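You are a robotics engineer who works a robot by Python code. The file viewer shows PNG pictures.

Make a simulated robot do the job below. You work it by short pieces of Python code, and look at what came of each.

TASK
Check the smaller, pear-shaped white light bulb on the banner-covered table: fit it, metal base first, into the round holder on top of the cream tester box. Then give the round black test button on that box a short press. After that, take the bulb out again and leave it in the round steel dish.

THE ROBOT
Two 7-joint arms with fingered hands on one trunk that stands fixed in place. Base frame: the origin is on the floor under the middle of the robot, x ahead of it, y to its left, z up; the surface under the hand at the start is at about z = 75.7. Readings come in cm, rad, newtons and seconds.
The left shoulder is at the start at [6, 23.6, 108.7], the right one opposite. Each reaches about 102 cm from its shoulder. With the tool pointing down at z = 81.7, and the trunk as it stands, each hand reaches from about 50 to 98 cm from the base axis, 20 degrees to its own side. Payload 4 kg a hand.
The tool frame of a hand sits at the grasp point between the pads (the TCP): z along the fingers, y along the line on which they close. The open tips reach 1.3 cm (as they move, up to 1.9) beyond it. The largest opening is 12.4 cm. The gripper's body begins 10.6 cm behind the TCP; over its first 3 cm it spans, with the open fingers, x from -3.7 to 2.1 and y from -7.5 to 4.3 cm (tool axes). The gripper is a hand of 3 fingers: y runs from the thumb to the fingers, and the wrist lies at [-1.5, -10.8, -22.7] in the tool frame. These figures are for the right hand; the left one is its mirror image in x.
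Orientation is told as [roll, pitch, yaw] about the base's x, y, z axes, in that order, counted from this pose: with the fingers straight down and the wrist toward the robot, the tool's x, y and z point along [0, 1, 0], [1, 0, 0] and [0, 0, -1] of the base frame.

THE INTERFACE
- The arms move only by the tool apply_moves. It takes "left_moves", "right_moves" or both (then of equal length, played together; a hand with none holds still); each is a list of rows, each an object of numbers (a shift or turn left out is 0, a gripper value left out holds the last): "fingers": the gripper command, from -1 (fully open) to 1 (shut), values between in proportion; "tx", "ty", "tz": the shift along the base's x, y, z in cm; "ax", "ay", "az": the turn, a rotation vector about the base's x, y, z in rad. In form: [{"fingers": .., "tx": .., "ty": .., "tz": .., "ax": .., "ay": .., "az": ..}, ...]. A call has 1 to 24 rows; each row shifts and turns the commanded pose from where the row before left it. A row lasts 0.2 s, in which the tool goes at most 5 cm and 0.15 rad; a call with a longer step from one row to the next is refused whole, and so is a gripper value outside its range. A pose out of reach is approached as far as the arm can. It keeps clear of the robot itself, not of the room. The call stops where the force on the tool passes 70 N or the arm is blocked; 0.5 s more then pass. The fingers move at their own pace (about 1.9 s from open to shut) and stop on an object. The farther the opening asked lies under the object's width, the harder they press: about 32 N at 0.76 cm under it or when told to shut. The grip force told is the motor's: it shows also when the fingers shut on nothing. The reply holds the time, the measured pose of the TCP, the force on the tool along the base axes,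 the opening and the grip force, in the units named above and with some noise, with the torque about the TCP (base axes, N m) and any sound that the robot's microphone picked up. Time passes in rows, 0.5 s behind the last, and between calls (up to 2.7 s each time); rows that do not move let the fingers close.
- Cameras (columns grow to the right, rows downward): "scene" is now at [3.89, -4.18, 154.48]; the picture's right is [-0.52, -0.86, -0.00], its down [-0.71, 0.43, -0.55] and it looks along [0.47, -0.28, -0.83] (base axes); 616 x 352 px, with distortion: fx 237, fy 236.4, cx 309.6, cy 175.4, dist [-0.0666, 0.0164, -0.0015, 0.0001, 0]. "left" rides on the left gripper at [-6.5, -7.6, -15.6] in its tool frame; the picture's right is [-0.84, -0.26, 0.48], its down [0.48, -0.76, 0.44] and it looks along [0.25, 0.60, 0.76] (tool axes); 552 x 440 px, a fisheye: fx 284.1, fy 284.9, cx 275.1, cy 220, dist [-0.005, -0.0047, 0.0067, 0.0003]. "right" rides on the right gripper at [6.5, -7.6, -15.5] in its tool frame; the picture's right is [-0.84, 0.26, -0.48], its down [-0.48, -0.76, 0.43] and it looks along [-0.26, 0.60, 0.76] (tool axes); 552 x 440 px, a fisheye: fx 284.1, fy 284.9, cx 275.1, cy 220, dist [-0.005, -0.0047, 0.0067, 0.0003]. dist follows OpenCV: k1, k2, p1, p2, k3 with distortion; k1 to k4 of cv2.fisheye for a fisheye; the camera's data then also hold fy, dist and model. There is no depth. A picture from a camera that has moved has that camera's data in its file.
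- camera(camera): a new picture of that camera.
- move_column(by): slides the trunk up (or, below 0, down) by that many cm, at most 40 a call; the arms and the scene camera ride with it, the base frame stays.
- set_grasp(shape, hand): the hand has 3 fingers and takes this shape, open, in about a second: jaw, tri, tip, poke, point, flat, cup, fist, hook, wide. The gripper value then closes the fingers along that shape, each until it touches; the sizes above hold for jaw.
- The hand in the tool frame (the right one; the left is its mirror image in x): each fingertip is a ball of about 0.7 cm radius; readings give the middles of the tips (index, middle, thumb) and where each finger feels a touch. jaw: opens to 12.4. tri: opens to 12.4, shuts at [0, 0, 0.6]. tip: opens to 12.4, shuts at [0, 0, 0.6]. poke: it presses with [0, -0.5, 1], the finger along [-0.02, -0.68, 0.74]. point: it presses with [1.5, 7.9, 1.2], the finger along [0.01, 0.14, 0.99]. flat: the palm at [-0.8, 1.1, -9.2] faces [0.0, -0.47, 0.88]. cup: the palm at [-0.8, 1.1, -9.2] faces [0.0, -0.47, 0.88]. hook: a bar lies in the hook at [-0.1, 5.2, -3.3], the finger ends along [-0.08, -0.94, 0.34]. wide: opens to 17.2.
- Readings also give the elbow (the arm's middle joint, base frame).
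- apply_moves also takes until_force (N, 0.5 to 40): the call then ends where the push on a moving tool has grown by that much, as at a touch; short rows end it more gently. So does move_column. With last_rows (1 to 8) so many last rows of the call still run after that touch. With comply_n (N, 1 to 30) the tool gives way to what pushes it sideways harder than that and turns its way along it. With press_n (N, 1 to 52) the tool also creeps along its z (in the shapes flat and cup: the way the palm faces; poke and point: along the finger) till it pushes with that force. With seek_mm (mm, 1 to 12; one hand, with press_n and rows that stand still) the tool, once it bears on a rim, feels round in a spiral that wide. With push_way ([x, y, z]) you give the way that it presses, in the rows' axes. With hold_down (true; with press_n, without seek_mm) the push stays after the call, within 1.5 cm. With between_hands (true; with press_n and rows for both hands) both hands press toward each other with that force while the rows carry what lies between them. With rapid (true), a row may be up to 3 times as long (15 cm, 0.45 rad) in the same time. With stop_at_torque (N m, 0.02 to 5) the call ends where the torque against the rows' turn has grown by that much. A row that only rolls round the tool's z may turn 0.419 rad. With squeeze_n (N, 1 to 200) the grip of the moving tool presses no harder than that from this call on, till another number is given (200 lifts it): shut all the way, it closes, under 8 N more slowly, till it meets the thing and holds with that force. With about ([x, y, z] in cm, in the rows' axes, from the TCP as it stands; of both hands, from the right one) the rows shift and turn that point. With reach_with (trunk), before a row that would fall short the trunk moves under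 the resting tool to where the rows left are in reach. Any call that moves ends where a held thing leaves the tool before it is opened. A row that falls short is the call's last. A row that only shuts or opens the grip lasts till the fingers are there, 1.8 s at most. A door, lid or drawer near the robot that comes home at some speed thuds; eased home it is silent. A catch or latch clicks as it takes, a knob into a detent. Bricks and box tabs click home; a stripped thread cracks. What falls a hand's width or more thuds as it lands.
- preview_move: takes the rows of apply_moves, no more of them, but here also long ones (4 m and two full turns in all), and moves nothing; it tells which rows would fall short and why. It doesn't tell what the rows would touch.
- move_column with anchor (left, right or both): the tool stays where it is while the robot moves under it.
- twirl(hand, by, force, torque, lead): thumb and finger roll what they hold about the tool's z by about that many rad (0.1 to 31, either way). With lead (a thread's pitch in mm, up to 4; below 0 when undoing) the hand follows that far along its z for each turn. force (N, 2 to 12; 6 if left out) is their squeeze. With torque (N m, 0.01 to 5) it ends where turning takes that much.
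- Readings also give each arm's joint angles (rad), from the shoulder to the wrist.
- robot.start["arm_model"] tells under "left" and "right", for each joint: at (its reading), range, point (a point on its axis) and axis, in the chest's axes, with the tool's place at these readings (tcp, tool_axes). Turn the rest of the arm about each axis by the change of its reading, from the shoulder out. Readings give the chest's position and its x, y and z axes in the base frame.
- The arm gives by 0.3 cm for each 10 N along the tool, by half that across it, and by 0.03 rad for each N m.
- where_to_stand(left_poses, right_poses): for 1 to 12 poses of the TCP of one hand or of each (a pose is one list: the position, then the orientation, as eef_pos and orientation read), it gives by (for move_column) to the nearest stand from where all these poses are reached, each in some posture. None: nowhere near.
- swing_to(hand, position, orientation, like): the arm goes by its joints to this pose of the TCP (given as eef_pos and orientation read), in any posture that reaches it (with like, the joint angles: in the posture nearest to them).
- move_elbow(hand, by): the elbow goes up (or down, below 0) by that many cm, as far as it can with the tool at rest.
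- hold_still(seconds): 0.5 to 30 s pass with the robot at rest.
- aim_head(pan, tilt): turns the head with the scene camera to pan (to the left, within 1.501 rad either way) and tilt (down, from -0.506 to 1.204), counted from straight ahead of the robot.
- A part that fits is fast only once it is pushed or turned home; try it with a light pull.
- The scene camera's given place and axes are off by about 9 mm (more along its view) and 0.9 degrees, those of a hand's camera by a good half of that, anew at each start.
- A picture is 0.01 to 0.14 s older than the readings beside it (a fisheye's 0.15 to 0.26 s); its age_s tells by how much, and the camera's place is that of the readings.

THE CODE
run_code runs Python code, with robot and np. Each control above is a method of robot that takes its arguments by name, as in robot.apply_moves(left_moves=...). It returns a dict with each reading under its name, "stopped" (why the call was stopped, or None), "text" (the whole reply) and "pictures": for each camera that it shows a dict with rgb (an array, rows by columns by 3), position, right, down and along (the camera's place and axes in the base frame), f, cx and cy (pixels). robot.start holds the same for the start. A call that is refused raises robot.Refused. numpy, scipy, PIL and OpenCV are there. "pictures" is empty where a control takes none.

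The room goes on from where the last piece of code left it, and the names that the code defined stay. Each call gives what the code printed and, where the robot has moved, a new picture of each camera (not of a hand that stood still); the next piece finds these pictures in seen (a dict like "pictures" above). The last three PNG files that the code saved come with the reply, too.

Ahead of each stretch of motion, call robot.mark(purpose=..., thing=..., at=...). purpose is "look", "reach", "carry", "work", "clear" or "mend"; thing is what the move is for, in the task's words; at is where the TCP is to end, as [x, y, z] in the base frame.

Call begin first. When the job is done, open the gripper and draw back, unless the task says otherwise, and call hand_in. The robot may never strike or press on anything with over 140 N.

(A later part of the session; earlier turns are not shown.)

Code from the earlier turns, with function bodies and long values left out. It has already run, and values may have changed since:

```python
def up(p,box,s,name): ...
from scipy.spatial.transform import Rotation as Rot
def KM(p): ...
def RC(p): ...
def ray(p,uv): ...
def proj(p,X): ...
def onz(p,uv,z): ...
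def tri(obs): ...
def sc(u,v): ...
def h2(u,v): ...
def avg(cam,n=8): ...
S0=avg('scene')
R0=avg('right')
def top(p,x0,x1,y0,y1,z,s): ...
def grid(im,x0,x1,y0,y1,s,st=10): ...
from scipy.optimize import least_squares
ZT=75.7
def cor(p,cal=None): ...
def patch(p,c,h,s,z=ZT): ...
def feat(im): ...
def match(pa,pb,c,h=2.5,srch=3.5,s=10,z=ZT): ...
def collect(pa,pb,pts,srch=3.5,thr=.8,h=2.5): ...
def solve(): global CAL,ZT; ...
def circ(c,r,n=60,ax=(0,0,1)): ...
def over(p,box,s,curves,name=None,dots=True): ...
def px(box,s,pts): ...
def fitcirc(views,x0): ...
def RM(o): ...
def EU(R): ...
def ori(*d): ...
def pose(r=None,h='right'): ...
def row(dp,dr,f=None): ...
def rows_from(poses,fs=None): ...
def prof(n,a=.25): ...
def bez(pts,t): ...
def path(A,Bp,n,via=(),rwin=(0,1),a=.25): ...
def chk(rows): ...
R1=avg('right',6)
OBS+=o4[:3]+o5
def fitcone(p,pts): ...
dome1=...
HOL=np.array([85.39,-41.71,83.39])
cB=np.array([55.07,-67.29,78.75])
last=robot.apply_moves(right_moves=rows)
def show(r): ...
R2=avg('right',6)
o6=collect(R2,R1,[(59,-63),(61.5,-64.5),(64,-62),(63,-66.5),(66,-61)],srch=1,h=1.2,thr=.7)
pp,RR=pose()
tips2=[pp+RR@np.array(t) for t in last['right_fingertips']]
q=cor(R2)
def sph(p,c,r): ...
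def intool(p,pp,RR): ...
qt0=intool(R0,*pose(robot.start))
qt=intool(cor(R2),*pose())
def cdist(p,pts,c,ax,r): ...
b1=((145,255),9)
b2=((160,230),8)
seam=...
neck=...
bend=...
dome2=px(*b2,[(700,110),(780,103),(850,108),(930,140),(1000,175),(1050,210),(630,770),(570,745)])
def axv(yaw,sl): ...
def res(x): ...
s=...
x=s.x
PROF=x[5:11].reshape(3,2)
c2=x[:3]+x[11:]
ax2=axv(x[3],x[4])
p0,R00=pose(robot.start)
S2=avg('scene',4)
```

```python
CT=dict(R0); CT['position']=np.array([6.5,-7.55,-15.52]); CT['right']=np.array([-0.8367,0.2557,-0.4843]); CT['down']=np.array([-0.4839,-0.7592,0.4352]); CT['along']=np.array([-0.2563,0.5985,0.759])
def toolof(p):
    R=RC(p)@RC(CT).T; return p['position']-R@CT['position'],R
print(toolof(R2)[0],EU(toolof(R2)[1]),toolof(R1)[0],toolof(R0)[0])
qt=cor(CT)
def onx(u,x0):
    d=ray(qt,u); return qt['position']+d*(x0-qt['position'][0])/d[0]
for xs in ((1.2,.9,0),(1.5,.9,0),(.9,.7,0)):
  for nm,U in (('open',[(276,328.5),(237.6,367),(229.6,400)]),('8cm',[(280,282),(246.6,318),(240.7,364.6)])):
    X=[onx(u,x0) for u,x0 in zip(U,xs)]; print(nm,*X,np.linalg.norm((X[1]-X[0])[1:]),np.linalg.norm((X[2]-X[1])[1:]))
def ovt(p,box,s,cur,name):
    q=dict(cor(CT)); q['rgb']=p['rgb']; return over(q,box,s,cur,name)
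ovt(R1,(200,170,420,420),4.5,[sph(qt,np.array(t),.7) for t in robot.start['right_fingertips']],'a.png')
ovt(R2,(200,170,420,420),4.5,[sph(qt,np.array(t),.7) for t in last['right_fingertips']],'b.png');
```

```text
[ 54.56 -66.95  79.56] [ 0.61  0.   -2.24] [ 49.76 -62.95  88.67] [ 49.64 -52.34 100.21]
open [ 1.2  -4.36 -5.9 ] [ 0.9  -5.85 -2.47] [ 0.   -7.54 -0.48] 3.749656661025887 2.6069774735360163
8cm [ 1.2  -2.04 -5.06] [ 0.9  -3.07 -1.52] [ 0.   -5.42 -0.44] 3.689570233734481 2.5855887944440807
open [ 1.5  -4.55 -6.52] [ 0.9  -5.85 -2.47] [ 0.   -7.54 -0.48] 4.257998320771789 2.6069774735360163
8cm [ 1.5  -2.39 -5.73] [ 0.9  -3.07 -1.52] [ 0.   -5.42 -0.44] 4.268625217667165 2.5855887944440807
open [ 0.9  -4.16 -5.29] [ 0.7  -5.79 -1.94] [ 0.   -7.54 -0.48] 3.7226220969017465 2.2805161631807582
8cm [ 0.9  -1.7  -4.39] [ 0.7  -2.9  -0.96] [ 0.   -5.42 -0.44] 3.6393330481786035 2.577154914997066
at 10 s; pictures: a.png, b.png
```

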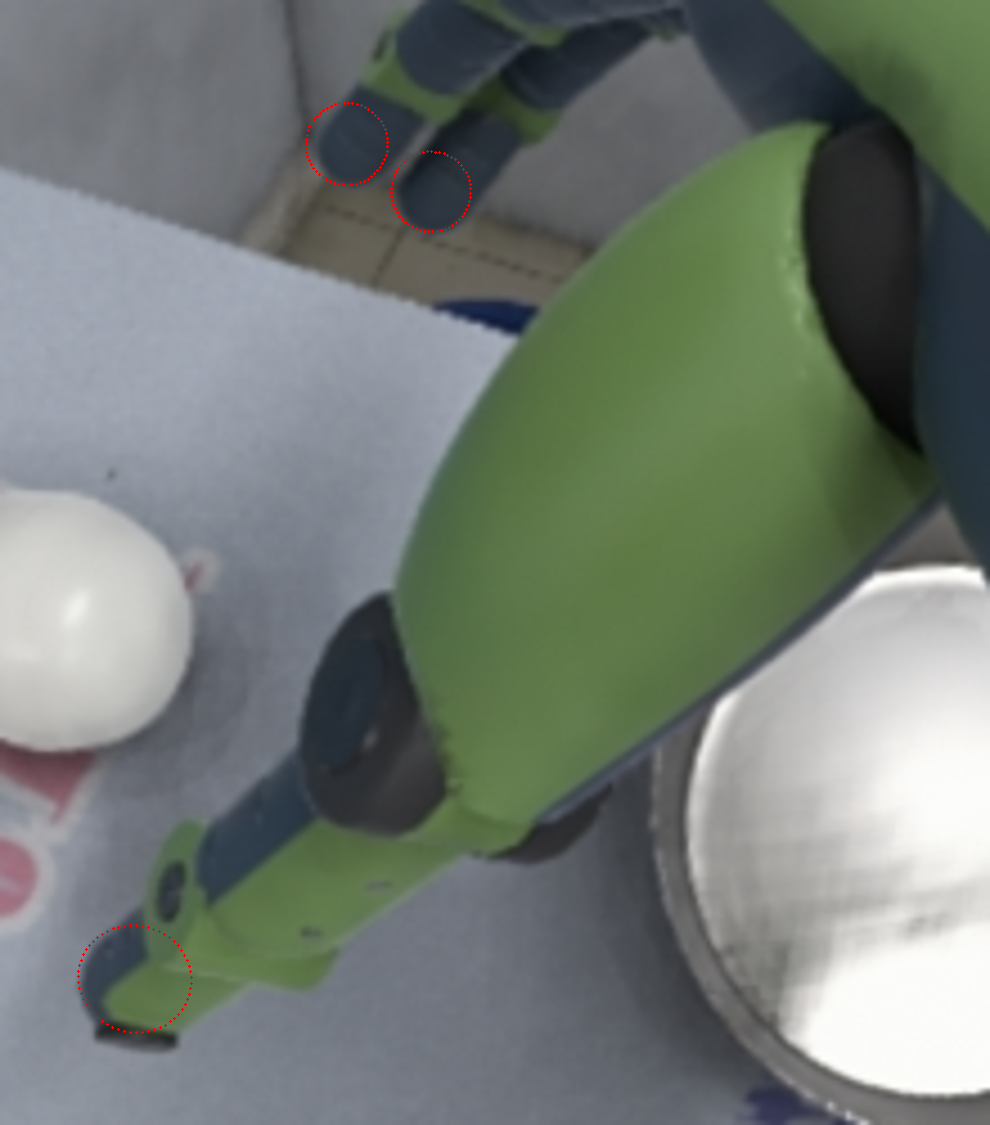

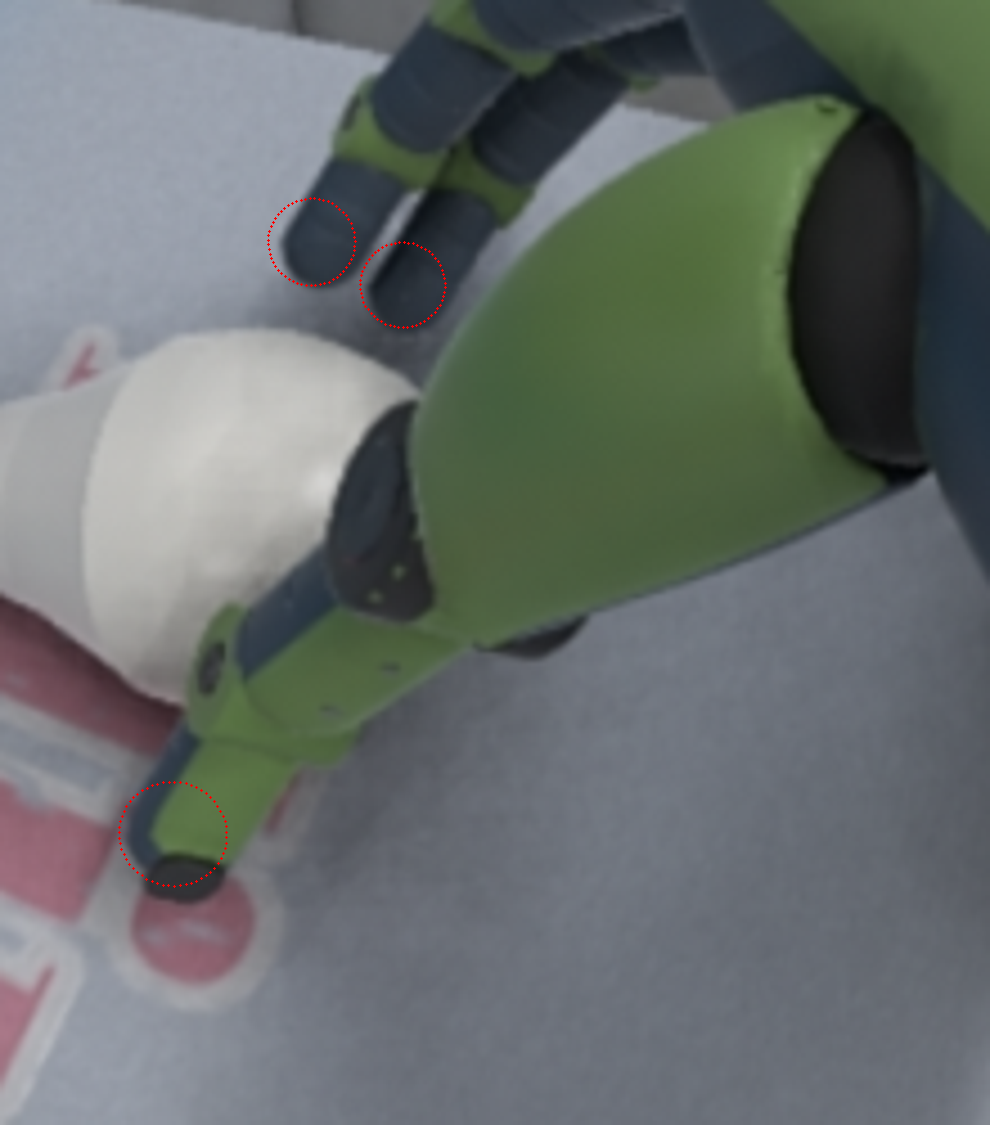

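```python
tp,tR=toolof(R2)
ct=((c2-tp)@tR+(cB-tp)@tR)/2; print((c2-tp)@tR,(cB-tp)@tR)
want=np.array([-0.04,0.9,-0.6])
d=tR@(ct-want); print(d)
rows=[row(d*k,[0,0,0]) for k in (.25,.4,.35)]+[row([0,0,0],[0,0,0]),row([0,0,0],[0,0,0],1)]+[row([0,0,0],[0,0,0],1)]
robot.mark(purpose='reach',thing='pear-shaped white light bulb',at=[float(v) for v in tp+d])
last=robot.apply_moves(right_moves=rows,squeeze_n=15); show(last)
```

```text
[-0.2   0.15  1.26] [ 0.03 -0.05  1.01]
[ 1.29  0.07 -1.45]
t: 12.2
right_eef_pos: [55.98, -66.87, 78.11]
right_orientation: [0.615, 0.001, -2.243]
right_contact_force: [0.3, -0.1, 0.9]
right_mean force: [0.05, -0.03, 0.16]
right_wrist_torque: [-0.03, -0.05, 0.0]
right_grip_width: 6.4
right_grip_force: 14.7
right_shape: jaw
right_fingertips: [[0.84, 4.0, 0.45], [-0.92, 3.72, 0.5], [-0.13, -3.79, 0.7]]
right_touch: [[0.81, 3.47, 0.5], [-0.79, 3.4, 0.43], [0.16, -1.91, -1.42]]
right_joint angles: [1.012, 0.862, 0.602, 1.812, 1.094, -1.311, 0.141]
right_elbow: [25.15, -56.27, 121.67]
right joints allow a turn about the tool's z of: [4.363, -6.283]
chest position: [0.18, -0.21, 108.56]
at 12 s; pictures: scene, right
```

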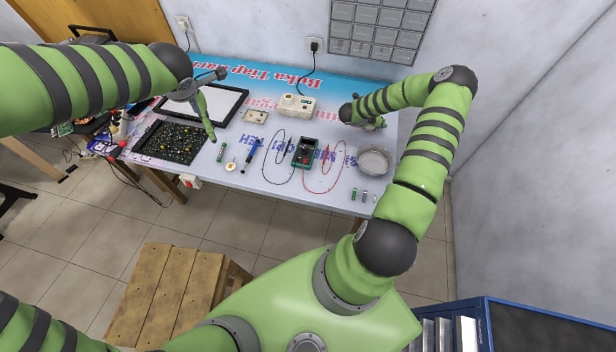

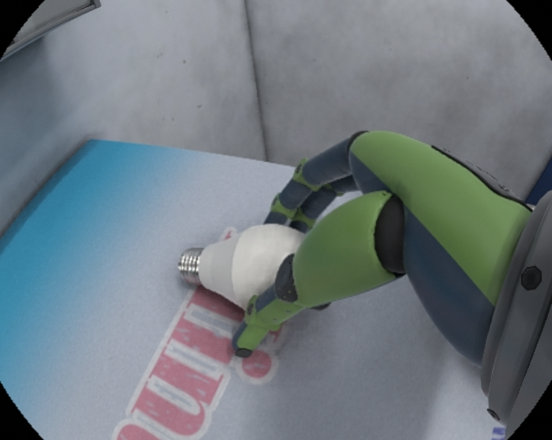

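```python
R3=avg('right',6); R3['cam']='right'
print(toolof(R3)[0],EU(toolof(R3)[1]))
b3=((170,210),8)
up(R3,(170,210,310,325),8,'a.png')
```

```text
[ 55.96 -66.82  78.27] [ 0.62  0.   -2.24]
at 12 s; pictures: a.png
```

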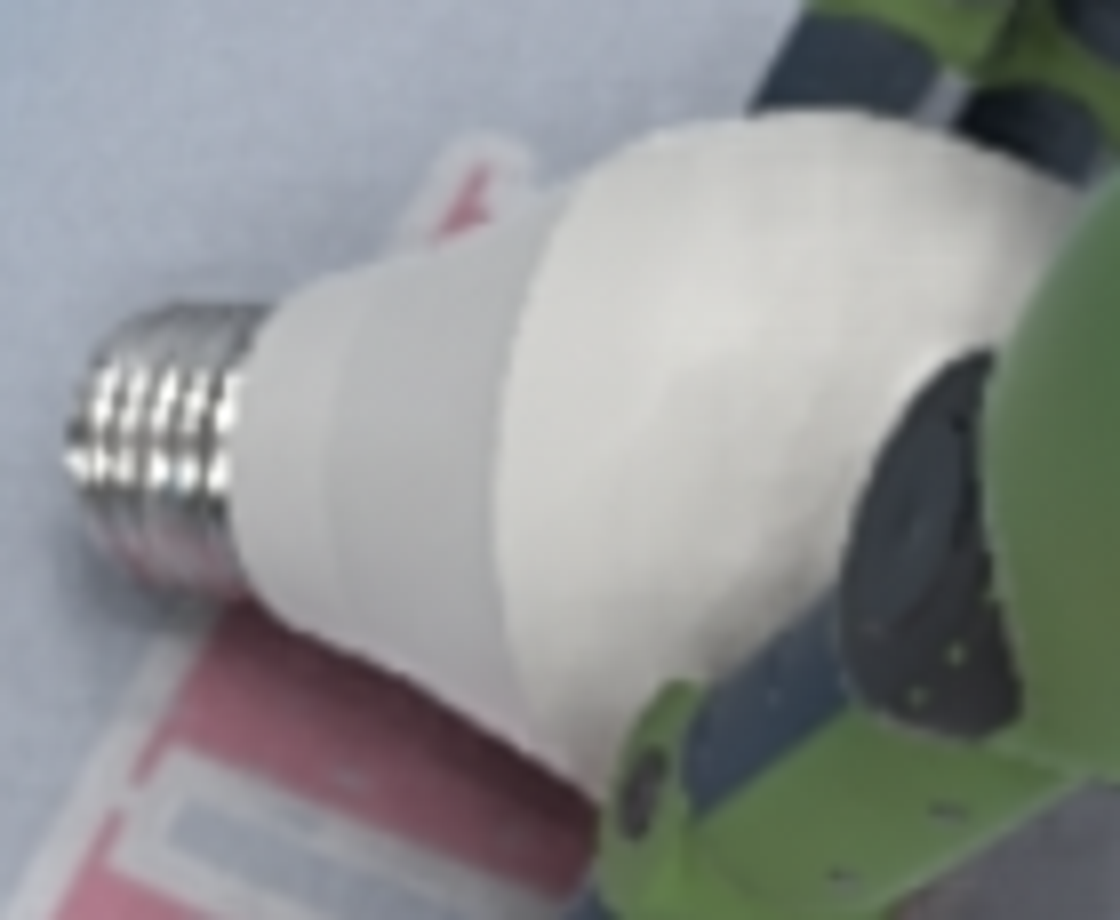

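```python
dome3=px(*b3,[(660,128),(740,113),(820,109),(900,117),(980,143),(1040,168),(1080,188)])
seam3=px(*b3,[(553,210),(525,290),(505,390),(495,490),(497,590),(515,690),(532,745)])
neck3=px(*b3,[(285,300),(250,350),(233,420),(230,500),(240,570),(262,608)])
bend3=px(*b3,[(160,308),(120,330),(88,375),(72,430),(75,490),(100,545),(135,580)])
mid3=px(*b3,[(362,285),(340,360),(328,450),(330,540),(345,615)])
mid2=px(*b2,[(375,250),(340,320),(322,420),(328,510)])
def cd(p,pts,c,ax,r):
    U=proj(p,circ(c,r,361,ax)); ctr=proj(p,c)[0]; out=[]
    for u in pts:
        i=np.argmin(np.linalg.norm(U[:-1]-u,axis=1)); t=U[i+1]-U[i-1 if i else -2]; t/=np.linalg.norm(t); nn=np.array([t[1],-t[0]])
        if nn@(U[i]-ctr)<0: nn=-nn
        out.append((u-U[i])@nn)
    return out
def sd(p,pts,c,r=3):
    d=c-p['position']; D=np.linalg.norm(d)
    return [(np.arccos(ray(p,u)@d/D)-np.arcsin(r/D))*284 for u in pts]
q1,q2,q3=cor(R1),cor(R2),cor(R3)
def res(x):
    c=x[:3]; ax=axv(x[3],x[4]); pr=x[5:13].reshape(4,2); c2=c+x[13:16]; c3=x[16:19]; ax3=axv(x[19],x[20])
    r=sd(q1,dome1,c)+sd(q2,dome2,c2)+sd(q3,dome3,c3)
    for k,(a,b,e) in enumerate(((seam[0][1],seam[1][1],seam3),(neck[0][1],neck[1][1],neck3),(bend[0][1],bend[1][1],bend3),([],mid2,mid3))):
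        r+=cd(q1,a,c+ax*pr[k,0],ax,pr[k,1])+cd(q2,b,c2+ax*pr[k,0],ax,pr[k,1])+cd(q3,e,c3+ax3*pr[k,0],ax3,pr[k,1])
    r=[v/.4 for v in r]
    r+=list(x[13:16]/.12)+[(c[2]-ZT-3)/.08,(c[2]-pr[2,0]*np.sin(x[4])-pr[2,1]*np.cos(x[4])-ZT)/.12,(pr[2,1]-1.3)/.05,(c3[2]-c[2])/.15,(x[20]-x[4])/.05]
    return np.array(r)
s=least_squares(res,np.r_[cB,np.radians([-38.5,14]),1.3,2.9,4.8,1.6,6.9,1.3,3.8,1.9,0,0,0,cB,np.radians([-38.5,14])],x_scale=.1,loss='soft_l1')
x=s.x; print(x[:3],np.degrees(x[3:5]),x[5:13],x[13:16],x[16:19],np.degrees(x[19:21]),np.std(s.fun)); PROF=x[5:13].reshape(4,2)
cov=np.linalg.inv(s.jac.T@s.jac); print('sd',np.sqrt(np.diag(cov))[16:19],np.degrees(np.sqrt(np.diag(cov))[19:]))
c3=x[16:19]; ax3=axv(x[19],x[20]); tp,tR=toolof(R3)
cT=(c3-tp)@tR; aT=ax3@tR; print('in tool',cT,aT)
over(q3,(170,210,310,325),8,[circ(c3+ax3*a,b,90,ax3) for a,b in PROF]+[sph(q3,c3,3)],'a.png');
```

```text
[ 55.06 -67.31  78.7 ] [-38.57  13.63] [1.07 3.15 4.64 1.71 6.83 1.3  3.09 2.4 ] [-0.13 -0.15 -0.33] [ 55.14 -67.16  78.68] [-37.56  14.82] 1.0090433880073755
sd [0.03 0.07 0.09] [0.72 1.1 ]
in tool [-0.11  0.77 -0.59] [ 0.64 -0.01  0.77]
at 12 s; pictures: a.png
```

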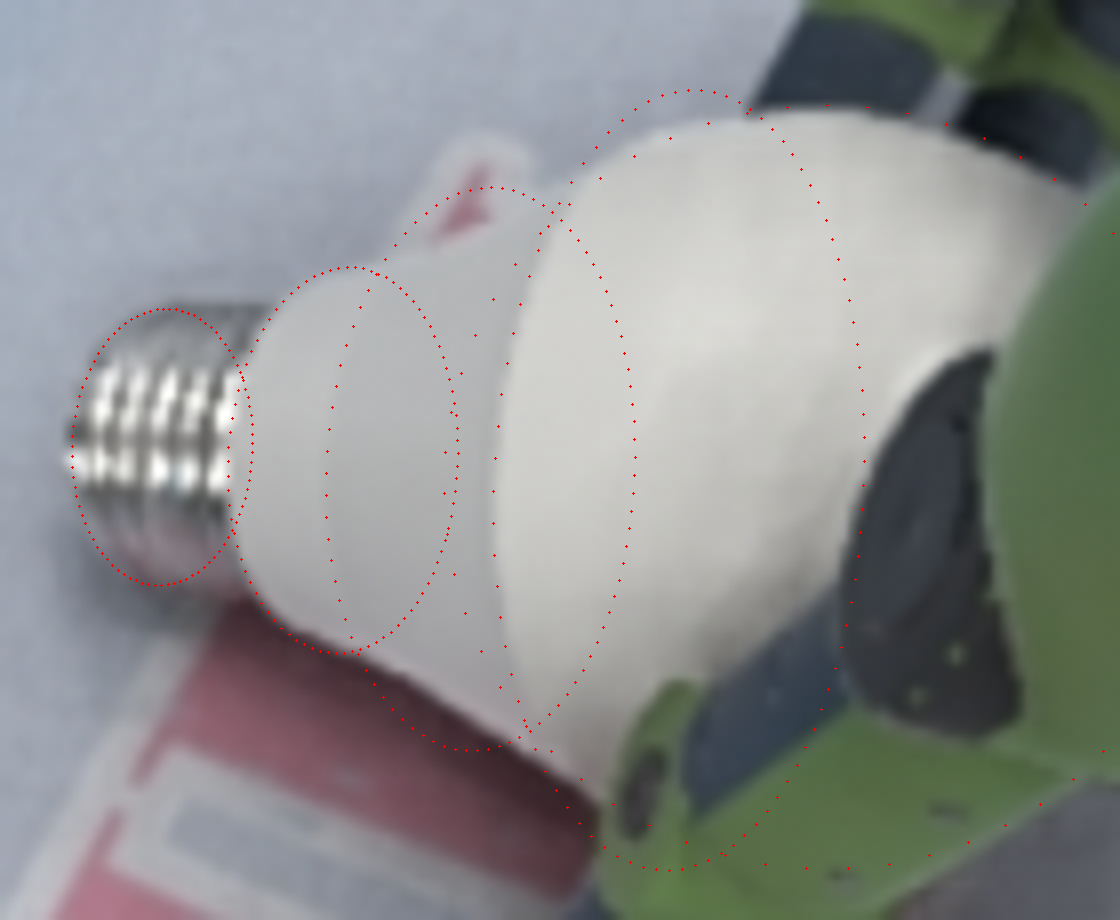

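```python
def sil(p,pts,c,ax,ss,rr):
    out=[]; D=np.linalg.norm(c-p['position']); t=np.linspace(D-6,D+9,1501)
    for u in pts:
        X=p['position']+np.outer(t,ray(p,u))-c; s_=X@ax; rad=np.linalg.norm(X-np.outer(s_,ax),axis=1)
        f=rad-np.interp(s_,ss,rr); i=np.argmin(f); out.append(f[i]*284/t[i])
    return out
cone1=px(*b1,[(330,263),(380,256),(260,520),(310,556),(360,605),(400,655)])
cone2=px(*b2,[(400,222),(440,208),(540,168),(330,575),(380,604),(440,645),(500,690),(540,722)])
cone3=px(*b3,[(380,264),(430,247),(545,192),(350,648),(410,682),(470,719),(530,757),(580,788)])
cyl1=px(*b1,[(220,264),(250,269)]); cyl2=px(*b2,[(210,249),(260,250),(200,522),(235,530)]); cyl3=px(*b3,[(200,303),(255,303),(175,594),(215,597)])
def prf(pr): return [-1,0,pr[0,0],pr[3,0],pr[1,0],9],[2.83,3,pr[0,1],pr[3,1],pr[1,1],pr[1,1]-1.5]
def res(x,tab=1):
    c=x[:3]; ax=axv(x[3],x[4]); pr=x[5:13].reshape(4,2); c2=c+x[13:16]; c3=x[16:19]; ax3=axv(x[19],x[20])
    r=sd(q1,dome1,c)+sd(q2,dome2,c2)+sd(q3,dome3,c3)
    for k,(a,b,e) in enumerate(((seam[0][1],seam[1][1],seam3),(neck[0][1],neck[1][1],neck3),(bend[0][1],bend[1][1],bend3),([],mid2,mid3))):
        r+=cd(q1,a,c+ax*pr[k,0],ax,pr[k,1])+cd(q2,b,c2+ax*pr[k,0],ax,pr[k,1])+cd(q3,e,c3+ax3*pr[k,0],ax3,pr[k,1])
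    for q,cc,aa,co,cy in((q1,c,ax,cone1,cyl1),(q2,c2,ax,cone2,cyl2),(q3,c3,ax3,cone3,cyl3)):
        r+=sil(q,co,cc,aa,*prf(pr))+sil(q,cy,cc,aa,[0,9],[x[21]]*2)
    r=[v/.4 for v in r]
    r+=list(x[13:16]/.12)+[(c[2]-ZT-3)/.08,tab*(c[2]-pr[2,0]*np.sin(x[4])-pr[2,1]*np.cos(x[4])-ZT)/.12,(pr[2,1]-1.3)/.05,(c3[2]-c[2])/.15,(x[20]-x[4])/.05,(np.hypot(*pr[0])-3.05)/.05]
    return np.array(r)
for tab in (0,1):
    s=least_squares(res,np.r_[cB,np.radians([-38.5,14]),1.3,2.7,4.8,1.6,6.9,1.3,3.6,1.9,0,0,0,cB,np.radians([-38.5,14]),1.32],x_scale=.1,loss='soft_l1',args=(tab,),diff_step=1e-5)
    x=s.x; print(x[:3],np.degrees(x[3:5]),x[5:13],x[13:16],x[16:19],np.degrees(x[19:21]),x[21],np.std(s.fun)); PROF=x[5:13].reshape(4,2)
    cov=np.linalg.inv(s.jac.T@s.jac); print('sd',np.sqrt(np.diag(cov))[16:19],np.degrees(np.sqrt(np.diag(cov))[19:21]))
    c3=x[16:19]; ax3=axv(x[19],x[20]); cT=(c3-tp)@tR; aT=ax3@tR; print('in tool',cT,aT)
RCYL=x[21]
over(q3,(170,210,310,325),8,[circ(c3+ax3*a,b,90,ax3) for a,b in PROF]+[sph(q3,c3,3)],'a.png');
```

```text
[ 55.05 -67.32  78.73] [-35.71   7.3 ] [1.69 2.59 4.57 1.5  6.32 1.22 3.52 1.79] [-0.13 -0.11 -0.31] [ 55.13 -67.21  78.62] [-33.5    7.82] 1.3077336699027382 1.083673576979275
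sd [0.02 0.06 0.08] [0.79 1.41]
in tool [-0.13  0.82 -0.52] [ 0.73 -0.08  0.68]
[ 55.07 -67.34  78.69] [-36.9   10.13] [1.57 2.67 4.64 1.56 6.53 1.26 3.53 1.84] [-0.16 -0.12 -0.31] [ 55.12 -67.22  78.59] [-35.09  10.71] 1.331944626554337 1.1888916233320395
sd [0.02 0.06 0.08] [0.89 1.54]
in tool [-0.15  0.84 -0.51] [ 0.69 -0.06  0.72]
at 12 s; pictures: a.png
```

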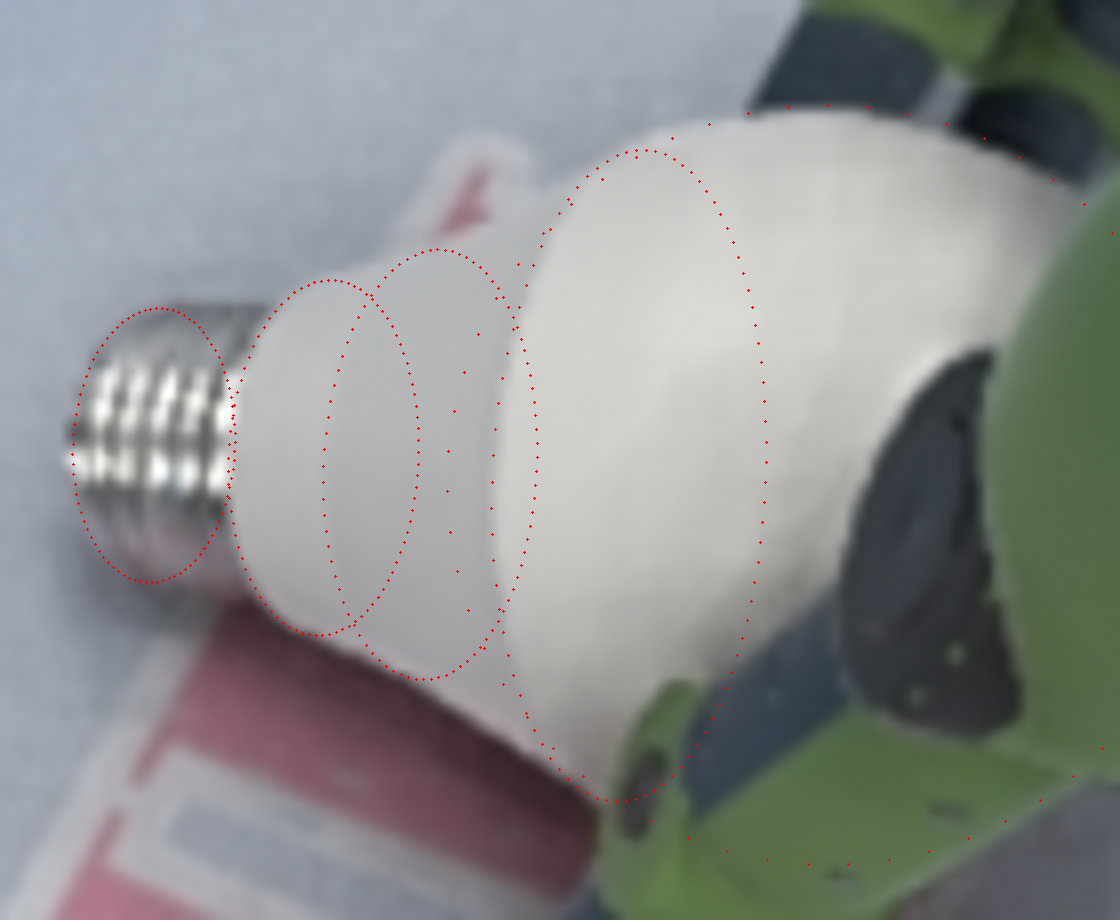

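```python
for u in ((1143/2.5,740/2.5),(1132/2.5,560/2.5)): print('wall foot',onz(cor(S0),u,0))
print('corner',onz(cor(R1),(268,207),0))
cT=np.array([-0.12,0.8,-0.55]); aT=np.array([0.66,-0.03,0.75]); aT/=np.linalg.norm(aT)
def align(R,a,to):
    v=R@a; ax=np.cross(v,to); s_=np.linalg.norm(ax)
    return Rot.from_rotvec(ax/s_*np.arctan2(s_,v@to)).as_matrix()@R
DOWN=np.array([0,0,-1.])
Ri=align(ori(-41,0,55),aT,DOWN); print(np.degrees(EU(Ri)))
cH=HOL+[0,0,7.6+2.2]
tp,tR=toolof(R3)
# path of the dome centre: straight up first, then over to the holder while rolling the bulb upright
def carry(c0,Ra,c1,Rb,n,via,r0,r1,Rm=None,a=.2):
    out=[]; 
    if Rm is not None:
        from scipy.spatial.transform import RotationSpline
        sp=RotationSpline([0,.5,1],Rot.from_matrix([Ra,Rm,Rb]))
    rv=Rot.from_matrix(Rb@Ra.T).as_rotvec()
    for t in prof(n,a):
        tr=np.clip((t-r0)/(r1-r0),0,1)
        R=Rot.from_rotvec(rv*tr).as_matrix()@Ra
        out.append((bez([c0,*via,c1],t)-R@cT,R))
    return out
rv=Rot.from_matrix(Ri@tR.T).as_rotvec(); print(rv,np.linalg.norm(rv),tR[:,2])
```

```text
wall foot [-32.59 -88.01   0.  ]
wall foot [   1.32 -121.88    0.  ]
corner [  29.76 -148.43    0.  ]
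[-41.35  -1.72  55.01]
[ 1.57 -1.12 -2.44] 3.1123791160329626 [ 0.45 -0.36 -0.82]
at 12 s; pictures: none, as the robot has not moved
```

```python
ang=np.linalg.norm(rv); axr=-rv/ang; ang=2*np.pi-ang
inc=np.array([.03,.09,.135]+[.147]*18+[.135,.09,.04]); fr=np.r_[0,np.cumsum(inc)/inc.sum()]
c0=tp+tR@cT; cH=HOL+[0,0,7.5+2.5]
ps=[]
for t,f in zip(prof(24,.18),fr):
    R=Rot.from_rotvec(axr*ang*f).as_matrix()@tR
    ps.append((bez([c0,c0+[0,0,17],cH+[-9,-7.5,7],cH],t)-R@cT,R))
rows=rows_from(ps); chk(rows)
for p_,R in ps[::2]: print(p_+R@cT,'base',p_+R@(cT+7.5*aT),'thumb',(p_+R@[0,-3.8,.7])[2].round(1),'wrist',p_+R@[-1.5,-10.8,-22.7])
pv=robot.preview_move(right_moves=rows); print(pv['text'])
if 'every row is in reach' in pv['text']:
    robot.mark(purpose='carry',thing='pear-shaped white light bulb',at=[float(v) for v in ps[-1][0]])
    last=robot.apply_moves(right_moves=rows); show(last); print(ps[-1][0],EU(ps[-1][1]))
```

```text
24 rows, max step 2.4440263173130985 0.1472231554322663
[ 55.14 -67.19  78.65] base [ 61.   -71.54  76.91] thumb 77.7 wrist [ 51.39 -49.49  95.96]
[ 55.21 -67.13  80.31] base [ 61.38 -71.02  78.57] thumb 79.0 wrist [ 50.49 -48.8   96.71]
[ 55.96 -66.5   84.11] base [ 62.68 -69.21  82.18] thumb 82.1 wrist [ 48.63 -47.31  98.43]
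[ 57.7  -65.02  87.84] base [ 64.68 -66.46  85.49] thumb 85.0 wrist [ 47.35 -45.89 100.23]
[ 60.22 -62.89  90.89] base [ 67.11 -63.11  87.93] thumb 87.5 wrist [ 46.78 -44.78 101.77]
[ 63.34 -60.25  93.29] base [ 69.8  -59.43  89.56] thumb 89.5 wrist [ 47.02 -44.05 103.19]
[ 66.89 -57.26  95.02] base [ 72.62 -55.64  90.46] thumb 91.1 wrist [ 48.14 -43.69 104.56]
[ 70.68 -54.06  96.09] base [ 75.45 -51.96  90.69] thumb 92.3 wrist [ 50.17 -43.6  105.93]
[ 74.55 -50.81  96.5 ] base [ 78.19 -48.6   90.33] thumb 93.0 wrist [ 53.09 -43.69 107.27]
[ 78.3  -47.65  96.26] base [ 80.77 -45.69  89.45] thumb 93.3 wrist [ 56.8 -43.8 108.5]
[ 81.78 -44.73  95.36] base [ 83.11 -43.39  88.11] thumb 93.1 wrist [ 61.13 -43.81 109.5 ]
[ 84.45 -42.5   94.05] base [ 84.82 -42.02  86.58] thumb 92.5 wrist [ 65.39 -43.83 110.25]
[ 85.39 -41.71  93.39] base [ 85.39 -41.71  85.89] thumb 92.2 wrist [ 67.3  -43.84 110.57]
every row is in reach
right fingertips at the last pose, as now bent (base frame): [[87.1, -39.1, 92.0], [88.1, -40.1, 93.1], [83.3, -46.0, 92.2]]
t: 17.6
right_eef_pos: [85.06, -42.58, 92.73]
right_orientation: [-0.723, -0.035, 0.96]
right_contact_force: [-0.9, -0.1, -0.3]
right_wrist_torque: [0.01, -0.01, -0.03]
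right_grip_width: 6.31
right_grip_force: 14.8
right_shape: jaw
right_fingertips: [[0.79, 3.96, 0.46], [-0.92, 3.72, 0.5], [0.02, -3.9, 0.67]]
right_touch: [[0.76, 3.49, 0.48], [-0.74, 3.25, 0.41], [0.29, -1.93, -1.42]]
right_joint angles: [0.627, 0.836, 0.552, 1.382, -0.541, 0.141, -1.295]
right_elbow: [33.13, -47.63, 125.51]
right joints allow a turn about the tool's z of: [6.283, -2.443]
chest position: [0.3, -0.18, 108.61]
[ 85.16 -42.51  92.87] [-0.72 -0.03  0.96]
at 18 s; pictures: scene, right
```

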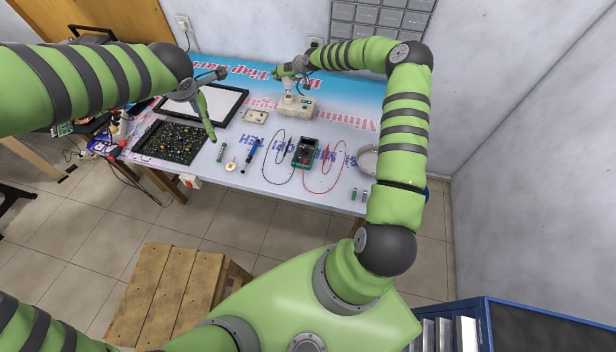

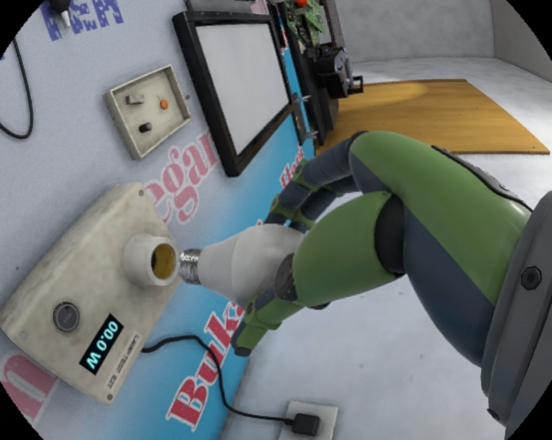

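```python
R4=avg('right',8); R4['cam']='right'; L4=avg('left',12); L4['cam']='left'; S4=avg('scene',10); S4['cam']='scene'
print(toolof(R4)[0],EU(toolof(R4)[1]),L4['position'],S4['position'])
up(R4,(110,205,310,325),6,'a.png')
up(L4,(425,40,505,125),12,'b.png')
up(S4,(265,60,325,120),16,'c.png')
```

```text
[ 84.9  -42.55  92.72] [-0.72 -0.03  0.96] [ 48.7   -9.54 125.97] [  4.02  -4.18 154.45]
at 18 s; pictures: a.png, b.png, c.png
```

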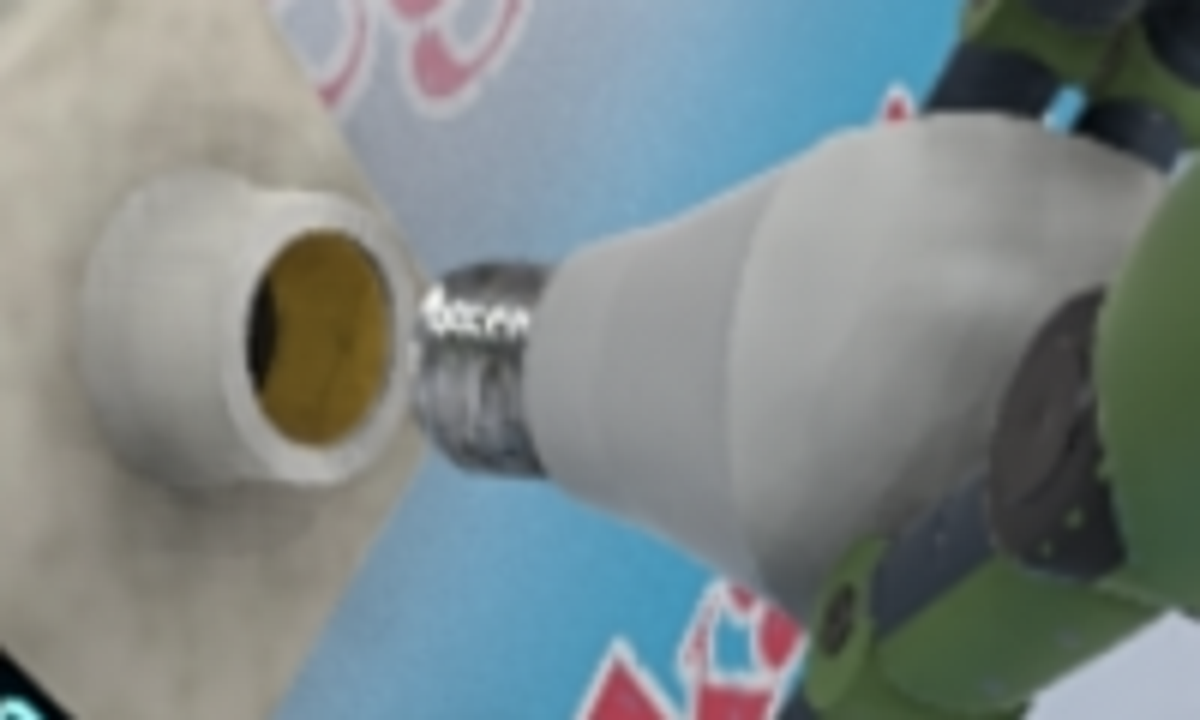

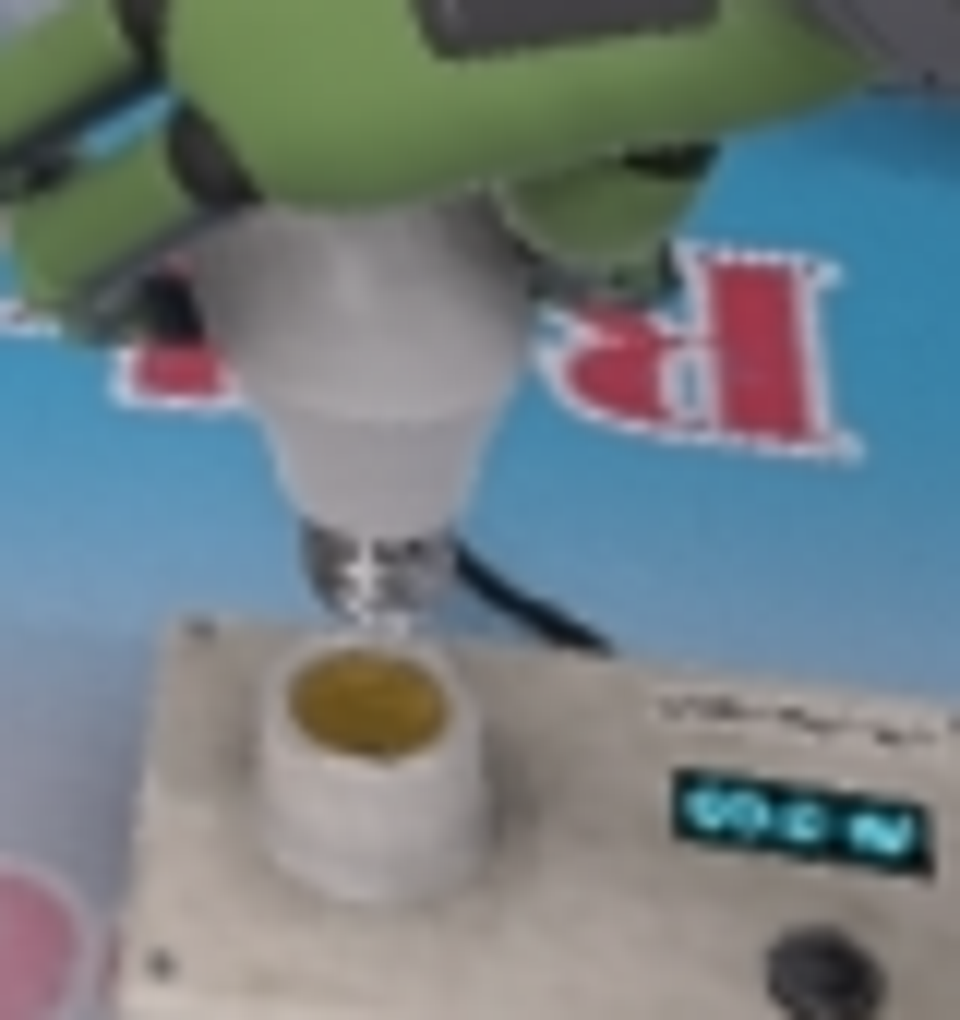

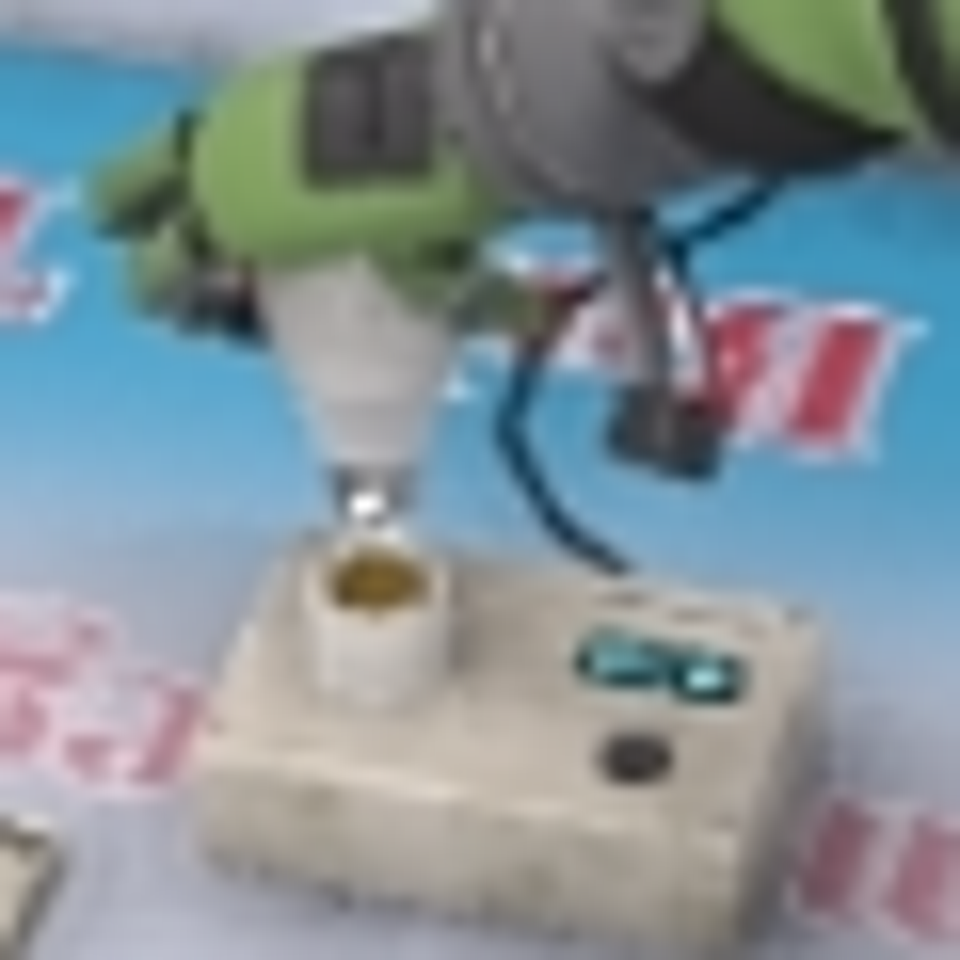

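```python
b4=((110,205),6); bl=((425,40),12); bs=((265,60),16)
up(R4,(0,170,200,410),5,'b.png')
FP2=[(100,-27),(96,-31),(93,-33),(108,-51),(104,-55),(98,-60),(112,-47),(116,-40),(76,-15),(74,-31),(75,-51)]
o7=collect(R4,L4,FP2,srch=1.2,h=2,thr=.85); o8=collect(R4,R0,FP2,srch=1.2,h=2,thr=.85)
holeR=px(*b4,[(325,228),(290,240),(262,280),(247,340),(255,395),(280,432),(312,446),(350,432),(380,385),(391,330),(383,275),(360,241)])
holeL=px(*bl,[(365,650),(320,660),(290,700),(310,738),(370,760),(425,745),(448,710),(425,668)])
holeS=px(*bs,[(378,552),(342,562),(328,582),(345,602),(378,611),(415,600),(428,580),(412,559)])
holeR0=px((180,85),9,[(415,145),(385,165),(390,200),(420,228),(465,242),(505,230),(512,200),(490,168),(455,148)])
q4,ql,qs=cor(R4),cor(L4),cor(S4)
print(fitcirc([(q4,holeR),(ql,holeL),(qs,holeS),(cor(R0),holeR0)],[85.4,-41.7,83.4,1.4]))
for q,pts in((q4,holeR),(ql,holeL),(qs,holeS),(cor(R0),holeR0)):
    X=np.array([onz(q,u,83.39) for u in pts]); s=least_squares(lambda x:np.linalg.norm(X[:,:2]-x[:2],axis=1)-x[2],[85,-41,1.4]); print(s.x)
```

```text
right left (100, -27) [ 0.05 -0.34] 0.99
right left (96, -31) [ 0.08 -0.28] 0.98
right left (93, -33) [ 0.06 -0.29] 0.98
right left (74, -31) [ 0.12 -0.26] 0.88
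right left (75, -51) [-0.32 -0.24] 0.86
right right (100, -27) [ 0.07 -0.33] 0.98
right right (96, -31) [ 0.08 -0.27] 0.97
right right (93, -33) [ 0.09 -0.26] 0.94
right right (108, -51) [ 0.09 -0.26] 0.94
right right (104, -55) [ 0.05 -0.25] 0.96
right right (98, -60) [ 0.02 -0.2 ] 0.96
right right (74, -31) [ 0.16 -0.19] 0.87
(array([ 85.47, -41.68,  83.36,   1.45]), np.float64(0.10373013746368383))
[ 85.44 -41.53   1.46]
[ 85.45 -41.65   1.45]
[ 85.35 -41.72   1.38]
[ 85.47 -41.84   1.49]
at 18 s; pictures: b.png
```

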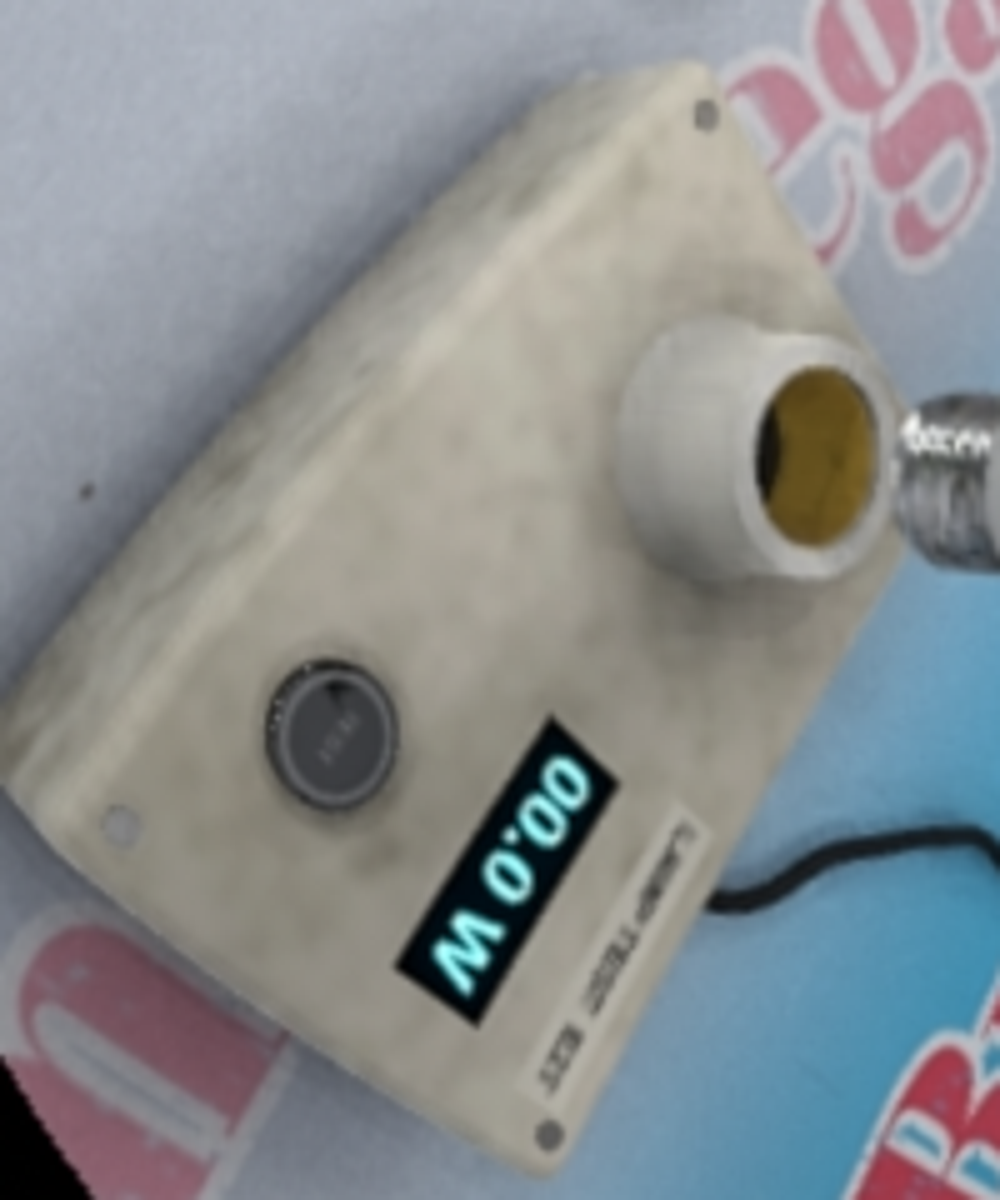

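```python
OBS+=o7[:3]+o8[:6]+o6[1:]
bR=px((0,170),5,[(335,737)])[0]
TR=[[(R4,bR),(L4,px(*bl,[(826,970)])[0]),(S4,px(*bs,[(636,755)])[0]),(R0,px((180,85),9,[(423,588)])[0])],
    [(R4,px((0,170),5,[(706,116)])[0]),(L4,px(*bl,[(160,965)])[0]),(R0,px((180,85),9,[(160,160)])[0])],
    [(R4,px((0,170),5,[(549,1136)])[0]),(R0,px((180,85),9,[(786,692)])[0])],
    [(R4,px((0,170),5,[(121,826)])[0]),(R0,px((180,85),9,[(393,730)])[0])]]
solve()
for t in TR: print(tri([(cor(p),u) for p,u in t]))
V=[(cor(R4),holeR),(cor(L4),holeL),(cor(S4),holeS),(cor(R0),holeR0)]
h,e=fitcirc(V,[85.4,-41.7,83.4,1.4]); print(h,e)
def hfit(q,pts,z):
    X=np.array([onz(q,u,z) for u in pts]); return least_squares(lambda x:np.linalg.norm(X[:,:2]-x[:2],axis=1)-x[2],[85,-41,1.4]).x
hs=[hfit(q,pts,h[2]) for q,pts in V]; print(hs)
HOL=np.r_[hs[0][:2],h[2]]
Q=[]
for (q,pts),hh in zip(V[:3],hs):
    q=dict(q); q['position']=q['position']+np.r_[HOL[:2]-hh[:2],0]; Q.append(q)
q4,ql,qs=Q
dome4=px(*b4,[(850,131),(930,114),(990,112),(1050,122),(1110,143),(1160,170)])
seam4=px(*b4,[(778,195),(750,260),(733,340),(728,420),(735,500),(752,560)])
neck4=px(*b4,[(565,262),(540,300),(525,360),(525,420),(540,468)])
bend4=px(*b4,[(465,267),(435,290),(416,335),(413,385),(425,430),(455,463)])
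cone4=px(*b4,[(640,231),(700,207),(770,173),(600,508),(660,535),(720,566),(770,595)])
cyl4=px(*b4,[(500,261),(540,263),(490,474),(530,478)])
domeL=px(*bl,[(203,320),(222,355),(528,305),(522,345)]); coneL=px(*bl,[(250,400),(268,440),(283,490),(503,395),(485,445),(473,495)])
cylL=px(*bl,[(301,535),(304,565),(456,570)]); seamL=px(*bl,[(310,408),(370,421),(430,418),(475,402)]); neckL=px(*bl,[(325,530),(380,541),(430,536)])
domeS=px(*bs,[(262,305),(275,345),(455,350)]); coneS=px(*bs,[(295,390),(312,440),(438,400),(428,445)]); cylS=px(*bs,[(328,485),(414,485)])
def res(x):
    c=x[:3]; ax=np.array([x[3],x[4],-1]); ax/=np.linalg.norm(ax); pr=x[5:13].reshape(4,2); rc=x[13]
    r=sd(q4,dome4,c)+cd(q4,seam4,c+ax*pr[0,0],ax,pr[0,1])+cd(q4,neck4,c+ax*pr[1,0],ax,pr[1,1])+cd(q4,bend4,c+ax*pr[2,0],ax,pr[2,1])+sil(q4,cone4,c,ax,*prf(pr))+sil(q4,cyl4,c,ax,[0,9],[rc]*2)
    r=[v/.6 for v in r]
    r2=sd(ql,domeL,c)+sil(ql,coneL,c,ax,*prf(pr))+sil(ql,cylL,c,ax,[0,9],[rc]*2)+cd(ql,seamL,c+ax*pr[0,0],ax,pr[0,1])+cd(ql,neckL,c+ax*pr[1,0],ax,pr[1,1])
    r2+=sd(qs,domeS,c)+sil(qs,coneS,c,ax,*prf(pr))+sil(qs,cylS,c,ax,[0,9],[rc]*2)
    r+=[v/.3 for v in r2]+list((pr-PROF).ravel()/.25)+[(rc-1.32)/.05]
    return np.array(r)
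s=least_squares(res,np.r_[85.3,-41.7,93.3,0.01,0.01,PROF.ravel(),1.32],x_scale=.1,loss='soft_l1',diff_step=1e-4)
x=s.x; c4=x[:3]; ax4=np.array([x[3],x[4],-1]); ax4/=np.linalg.norm(ax4); PR4=x[5:13].reshape(4,2)
print('c',c4,'tilt deg',np.degrees(x[3:5]),x[5:],np.std(s.fun)); cov=np.linalg.inv(s.jac.T@s.jac); print(np.sqrt(np.diag(cov))[:3],np.degrees(np.sqrt(np.diag(cov))[3:5]))
print('base end',c4+ax4*PR4[2,0],'hole',HOL)
tp,tR=toolof(R4); print('in tool',(c4-tp)@tR,ax4@tR,'before',cT,aT)
for q,bb,sz,n in((q4,b4,(200,120),'a'),(ql,bl,(80,85),'b'),(qs,bs,(60,60),'c')):
    over(q,(*bb[0],bb[0][0]+sz[0],bb[0][1]+sz[1]),bb[1],[circ(c4+ax4*a,b,90,ax4) for a,b in PR4]+[sph(q,c4,3),circ(HOL,1.45),np.linspace(HOL,HOL+[0,0,10],40)],n+'.png')
```

```text
rms 0.598170258765487 ZT 75.80585855139316
scene [ 0.34  0.88 -1.56] [-0.6   0.1  -0.61]
right [0.47 0.29 0.25] [ 0.16  0.09 -0.19]
left [ 0.47 -0.03  0.42] [-0.14  0.96 -0.32]
(array([ 77.49, -45.71,  80.94]), [array([-0.2,  0.1]), array([0. , 0.2]), array([-0. , -0.1]), array([ 0.2, -0. ])])
(array([ 84.75, -35.86,  80.74]), [array([ 0.1, -0.1]), array([-0. , -0.1]), array([-0.1,  0.1])])
(array([ 80.49, -53.05,  80.8 ]), [array([-0.3, -0.2]), array([ 0.2, -0.1])])
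(array([ 74.03, -46.61,  80.8 ]), [array([-0., -0.]), array([ 0., -0.])])
[ 85.4  -41.61  83.33   1.45] 0.07152862528533176
[array([ 85.39, -41.59,   1.46]), array([ 85.39, -41.58,   1.46]), array([ 85.33, -41.62,   1.38]), array([ 85.48, -41.67,   1.5 ])]
c [ 85.16 -41.77  93.14] tilt deg [ 0.02 -0.2 ] [1.51 2.65 4.81 1.61 6.76 1.28 3.48 1.87 1.32] 0.9171386674424442
[0.06 0.02 0.05] [0.8  0.26]
base end [ 85.17 -41.8   86.38] hole [ 85.39 -41.59  83.33]
in tool [-0.09  0.8  -0.45] [ 0.66 -0.04  0.75] before [-0.12  0.8  -0.55] [ 0.66 -0.03  0.75]
at 18 s; pictures: a.png, b.png, c.png
```

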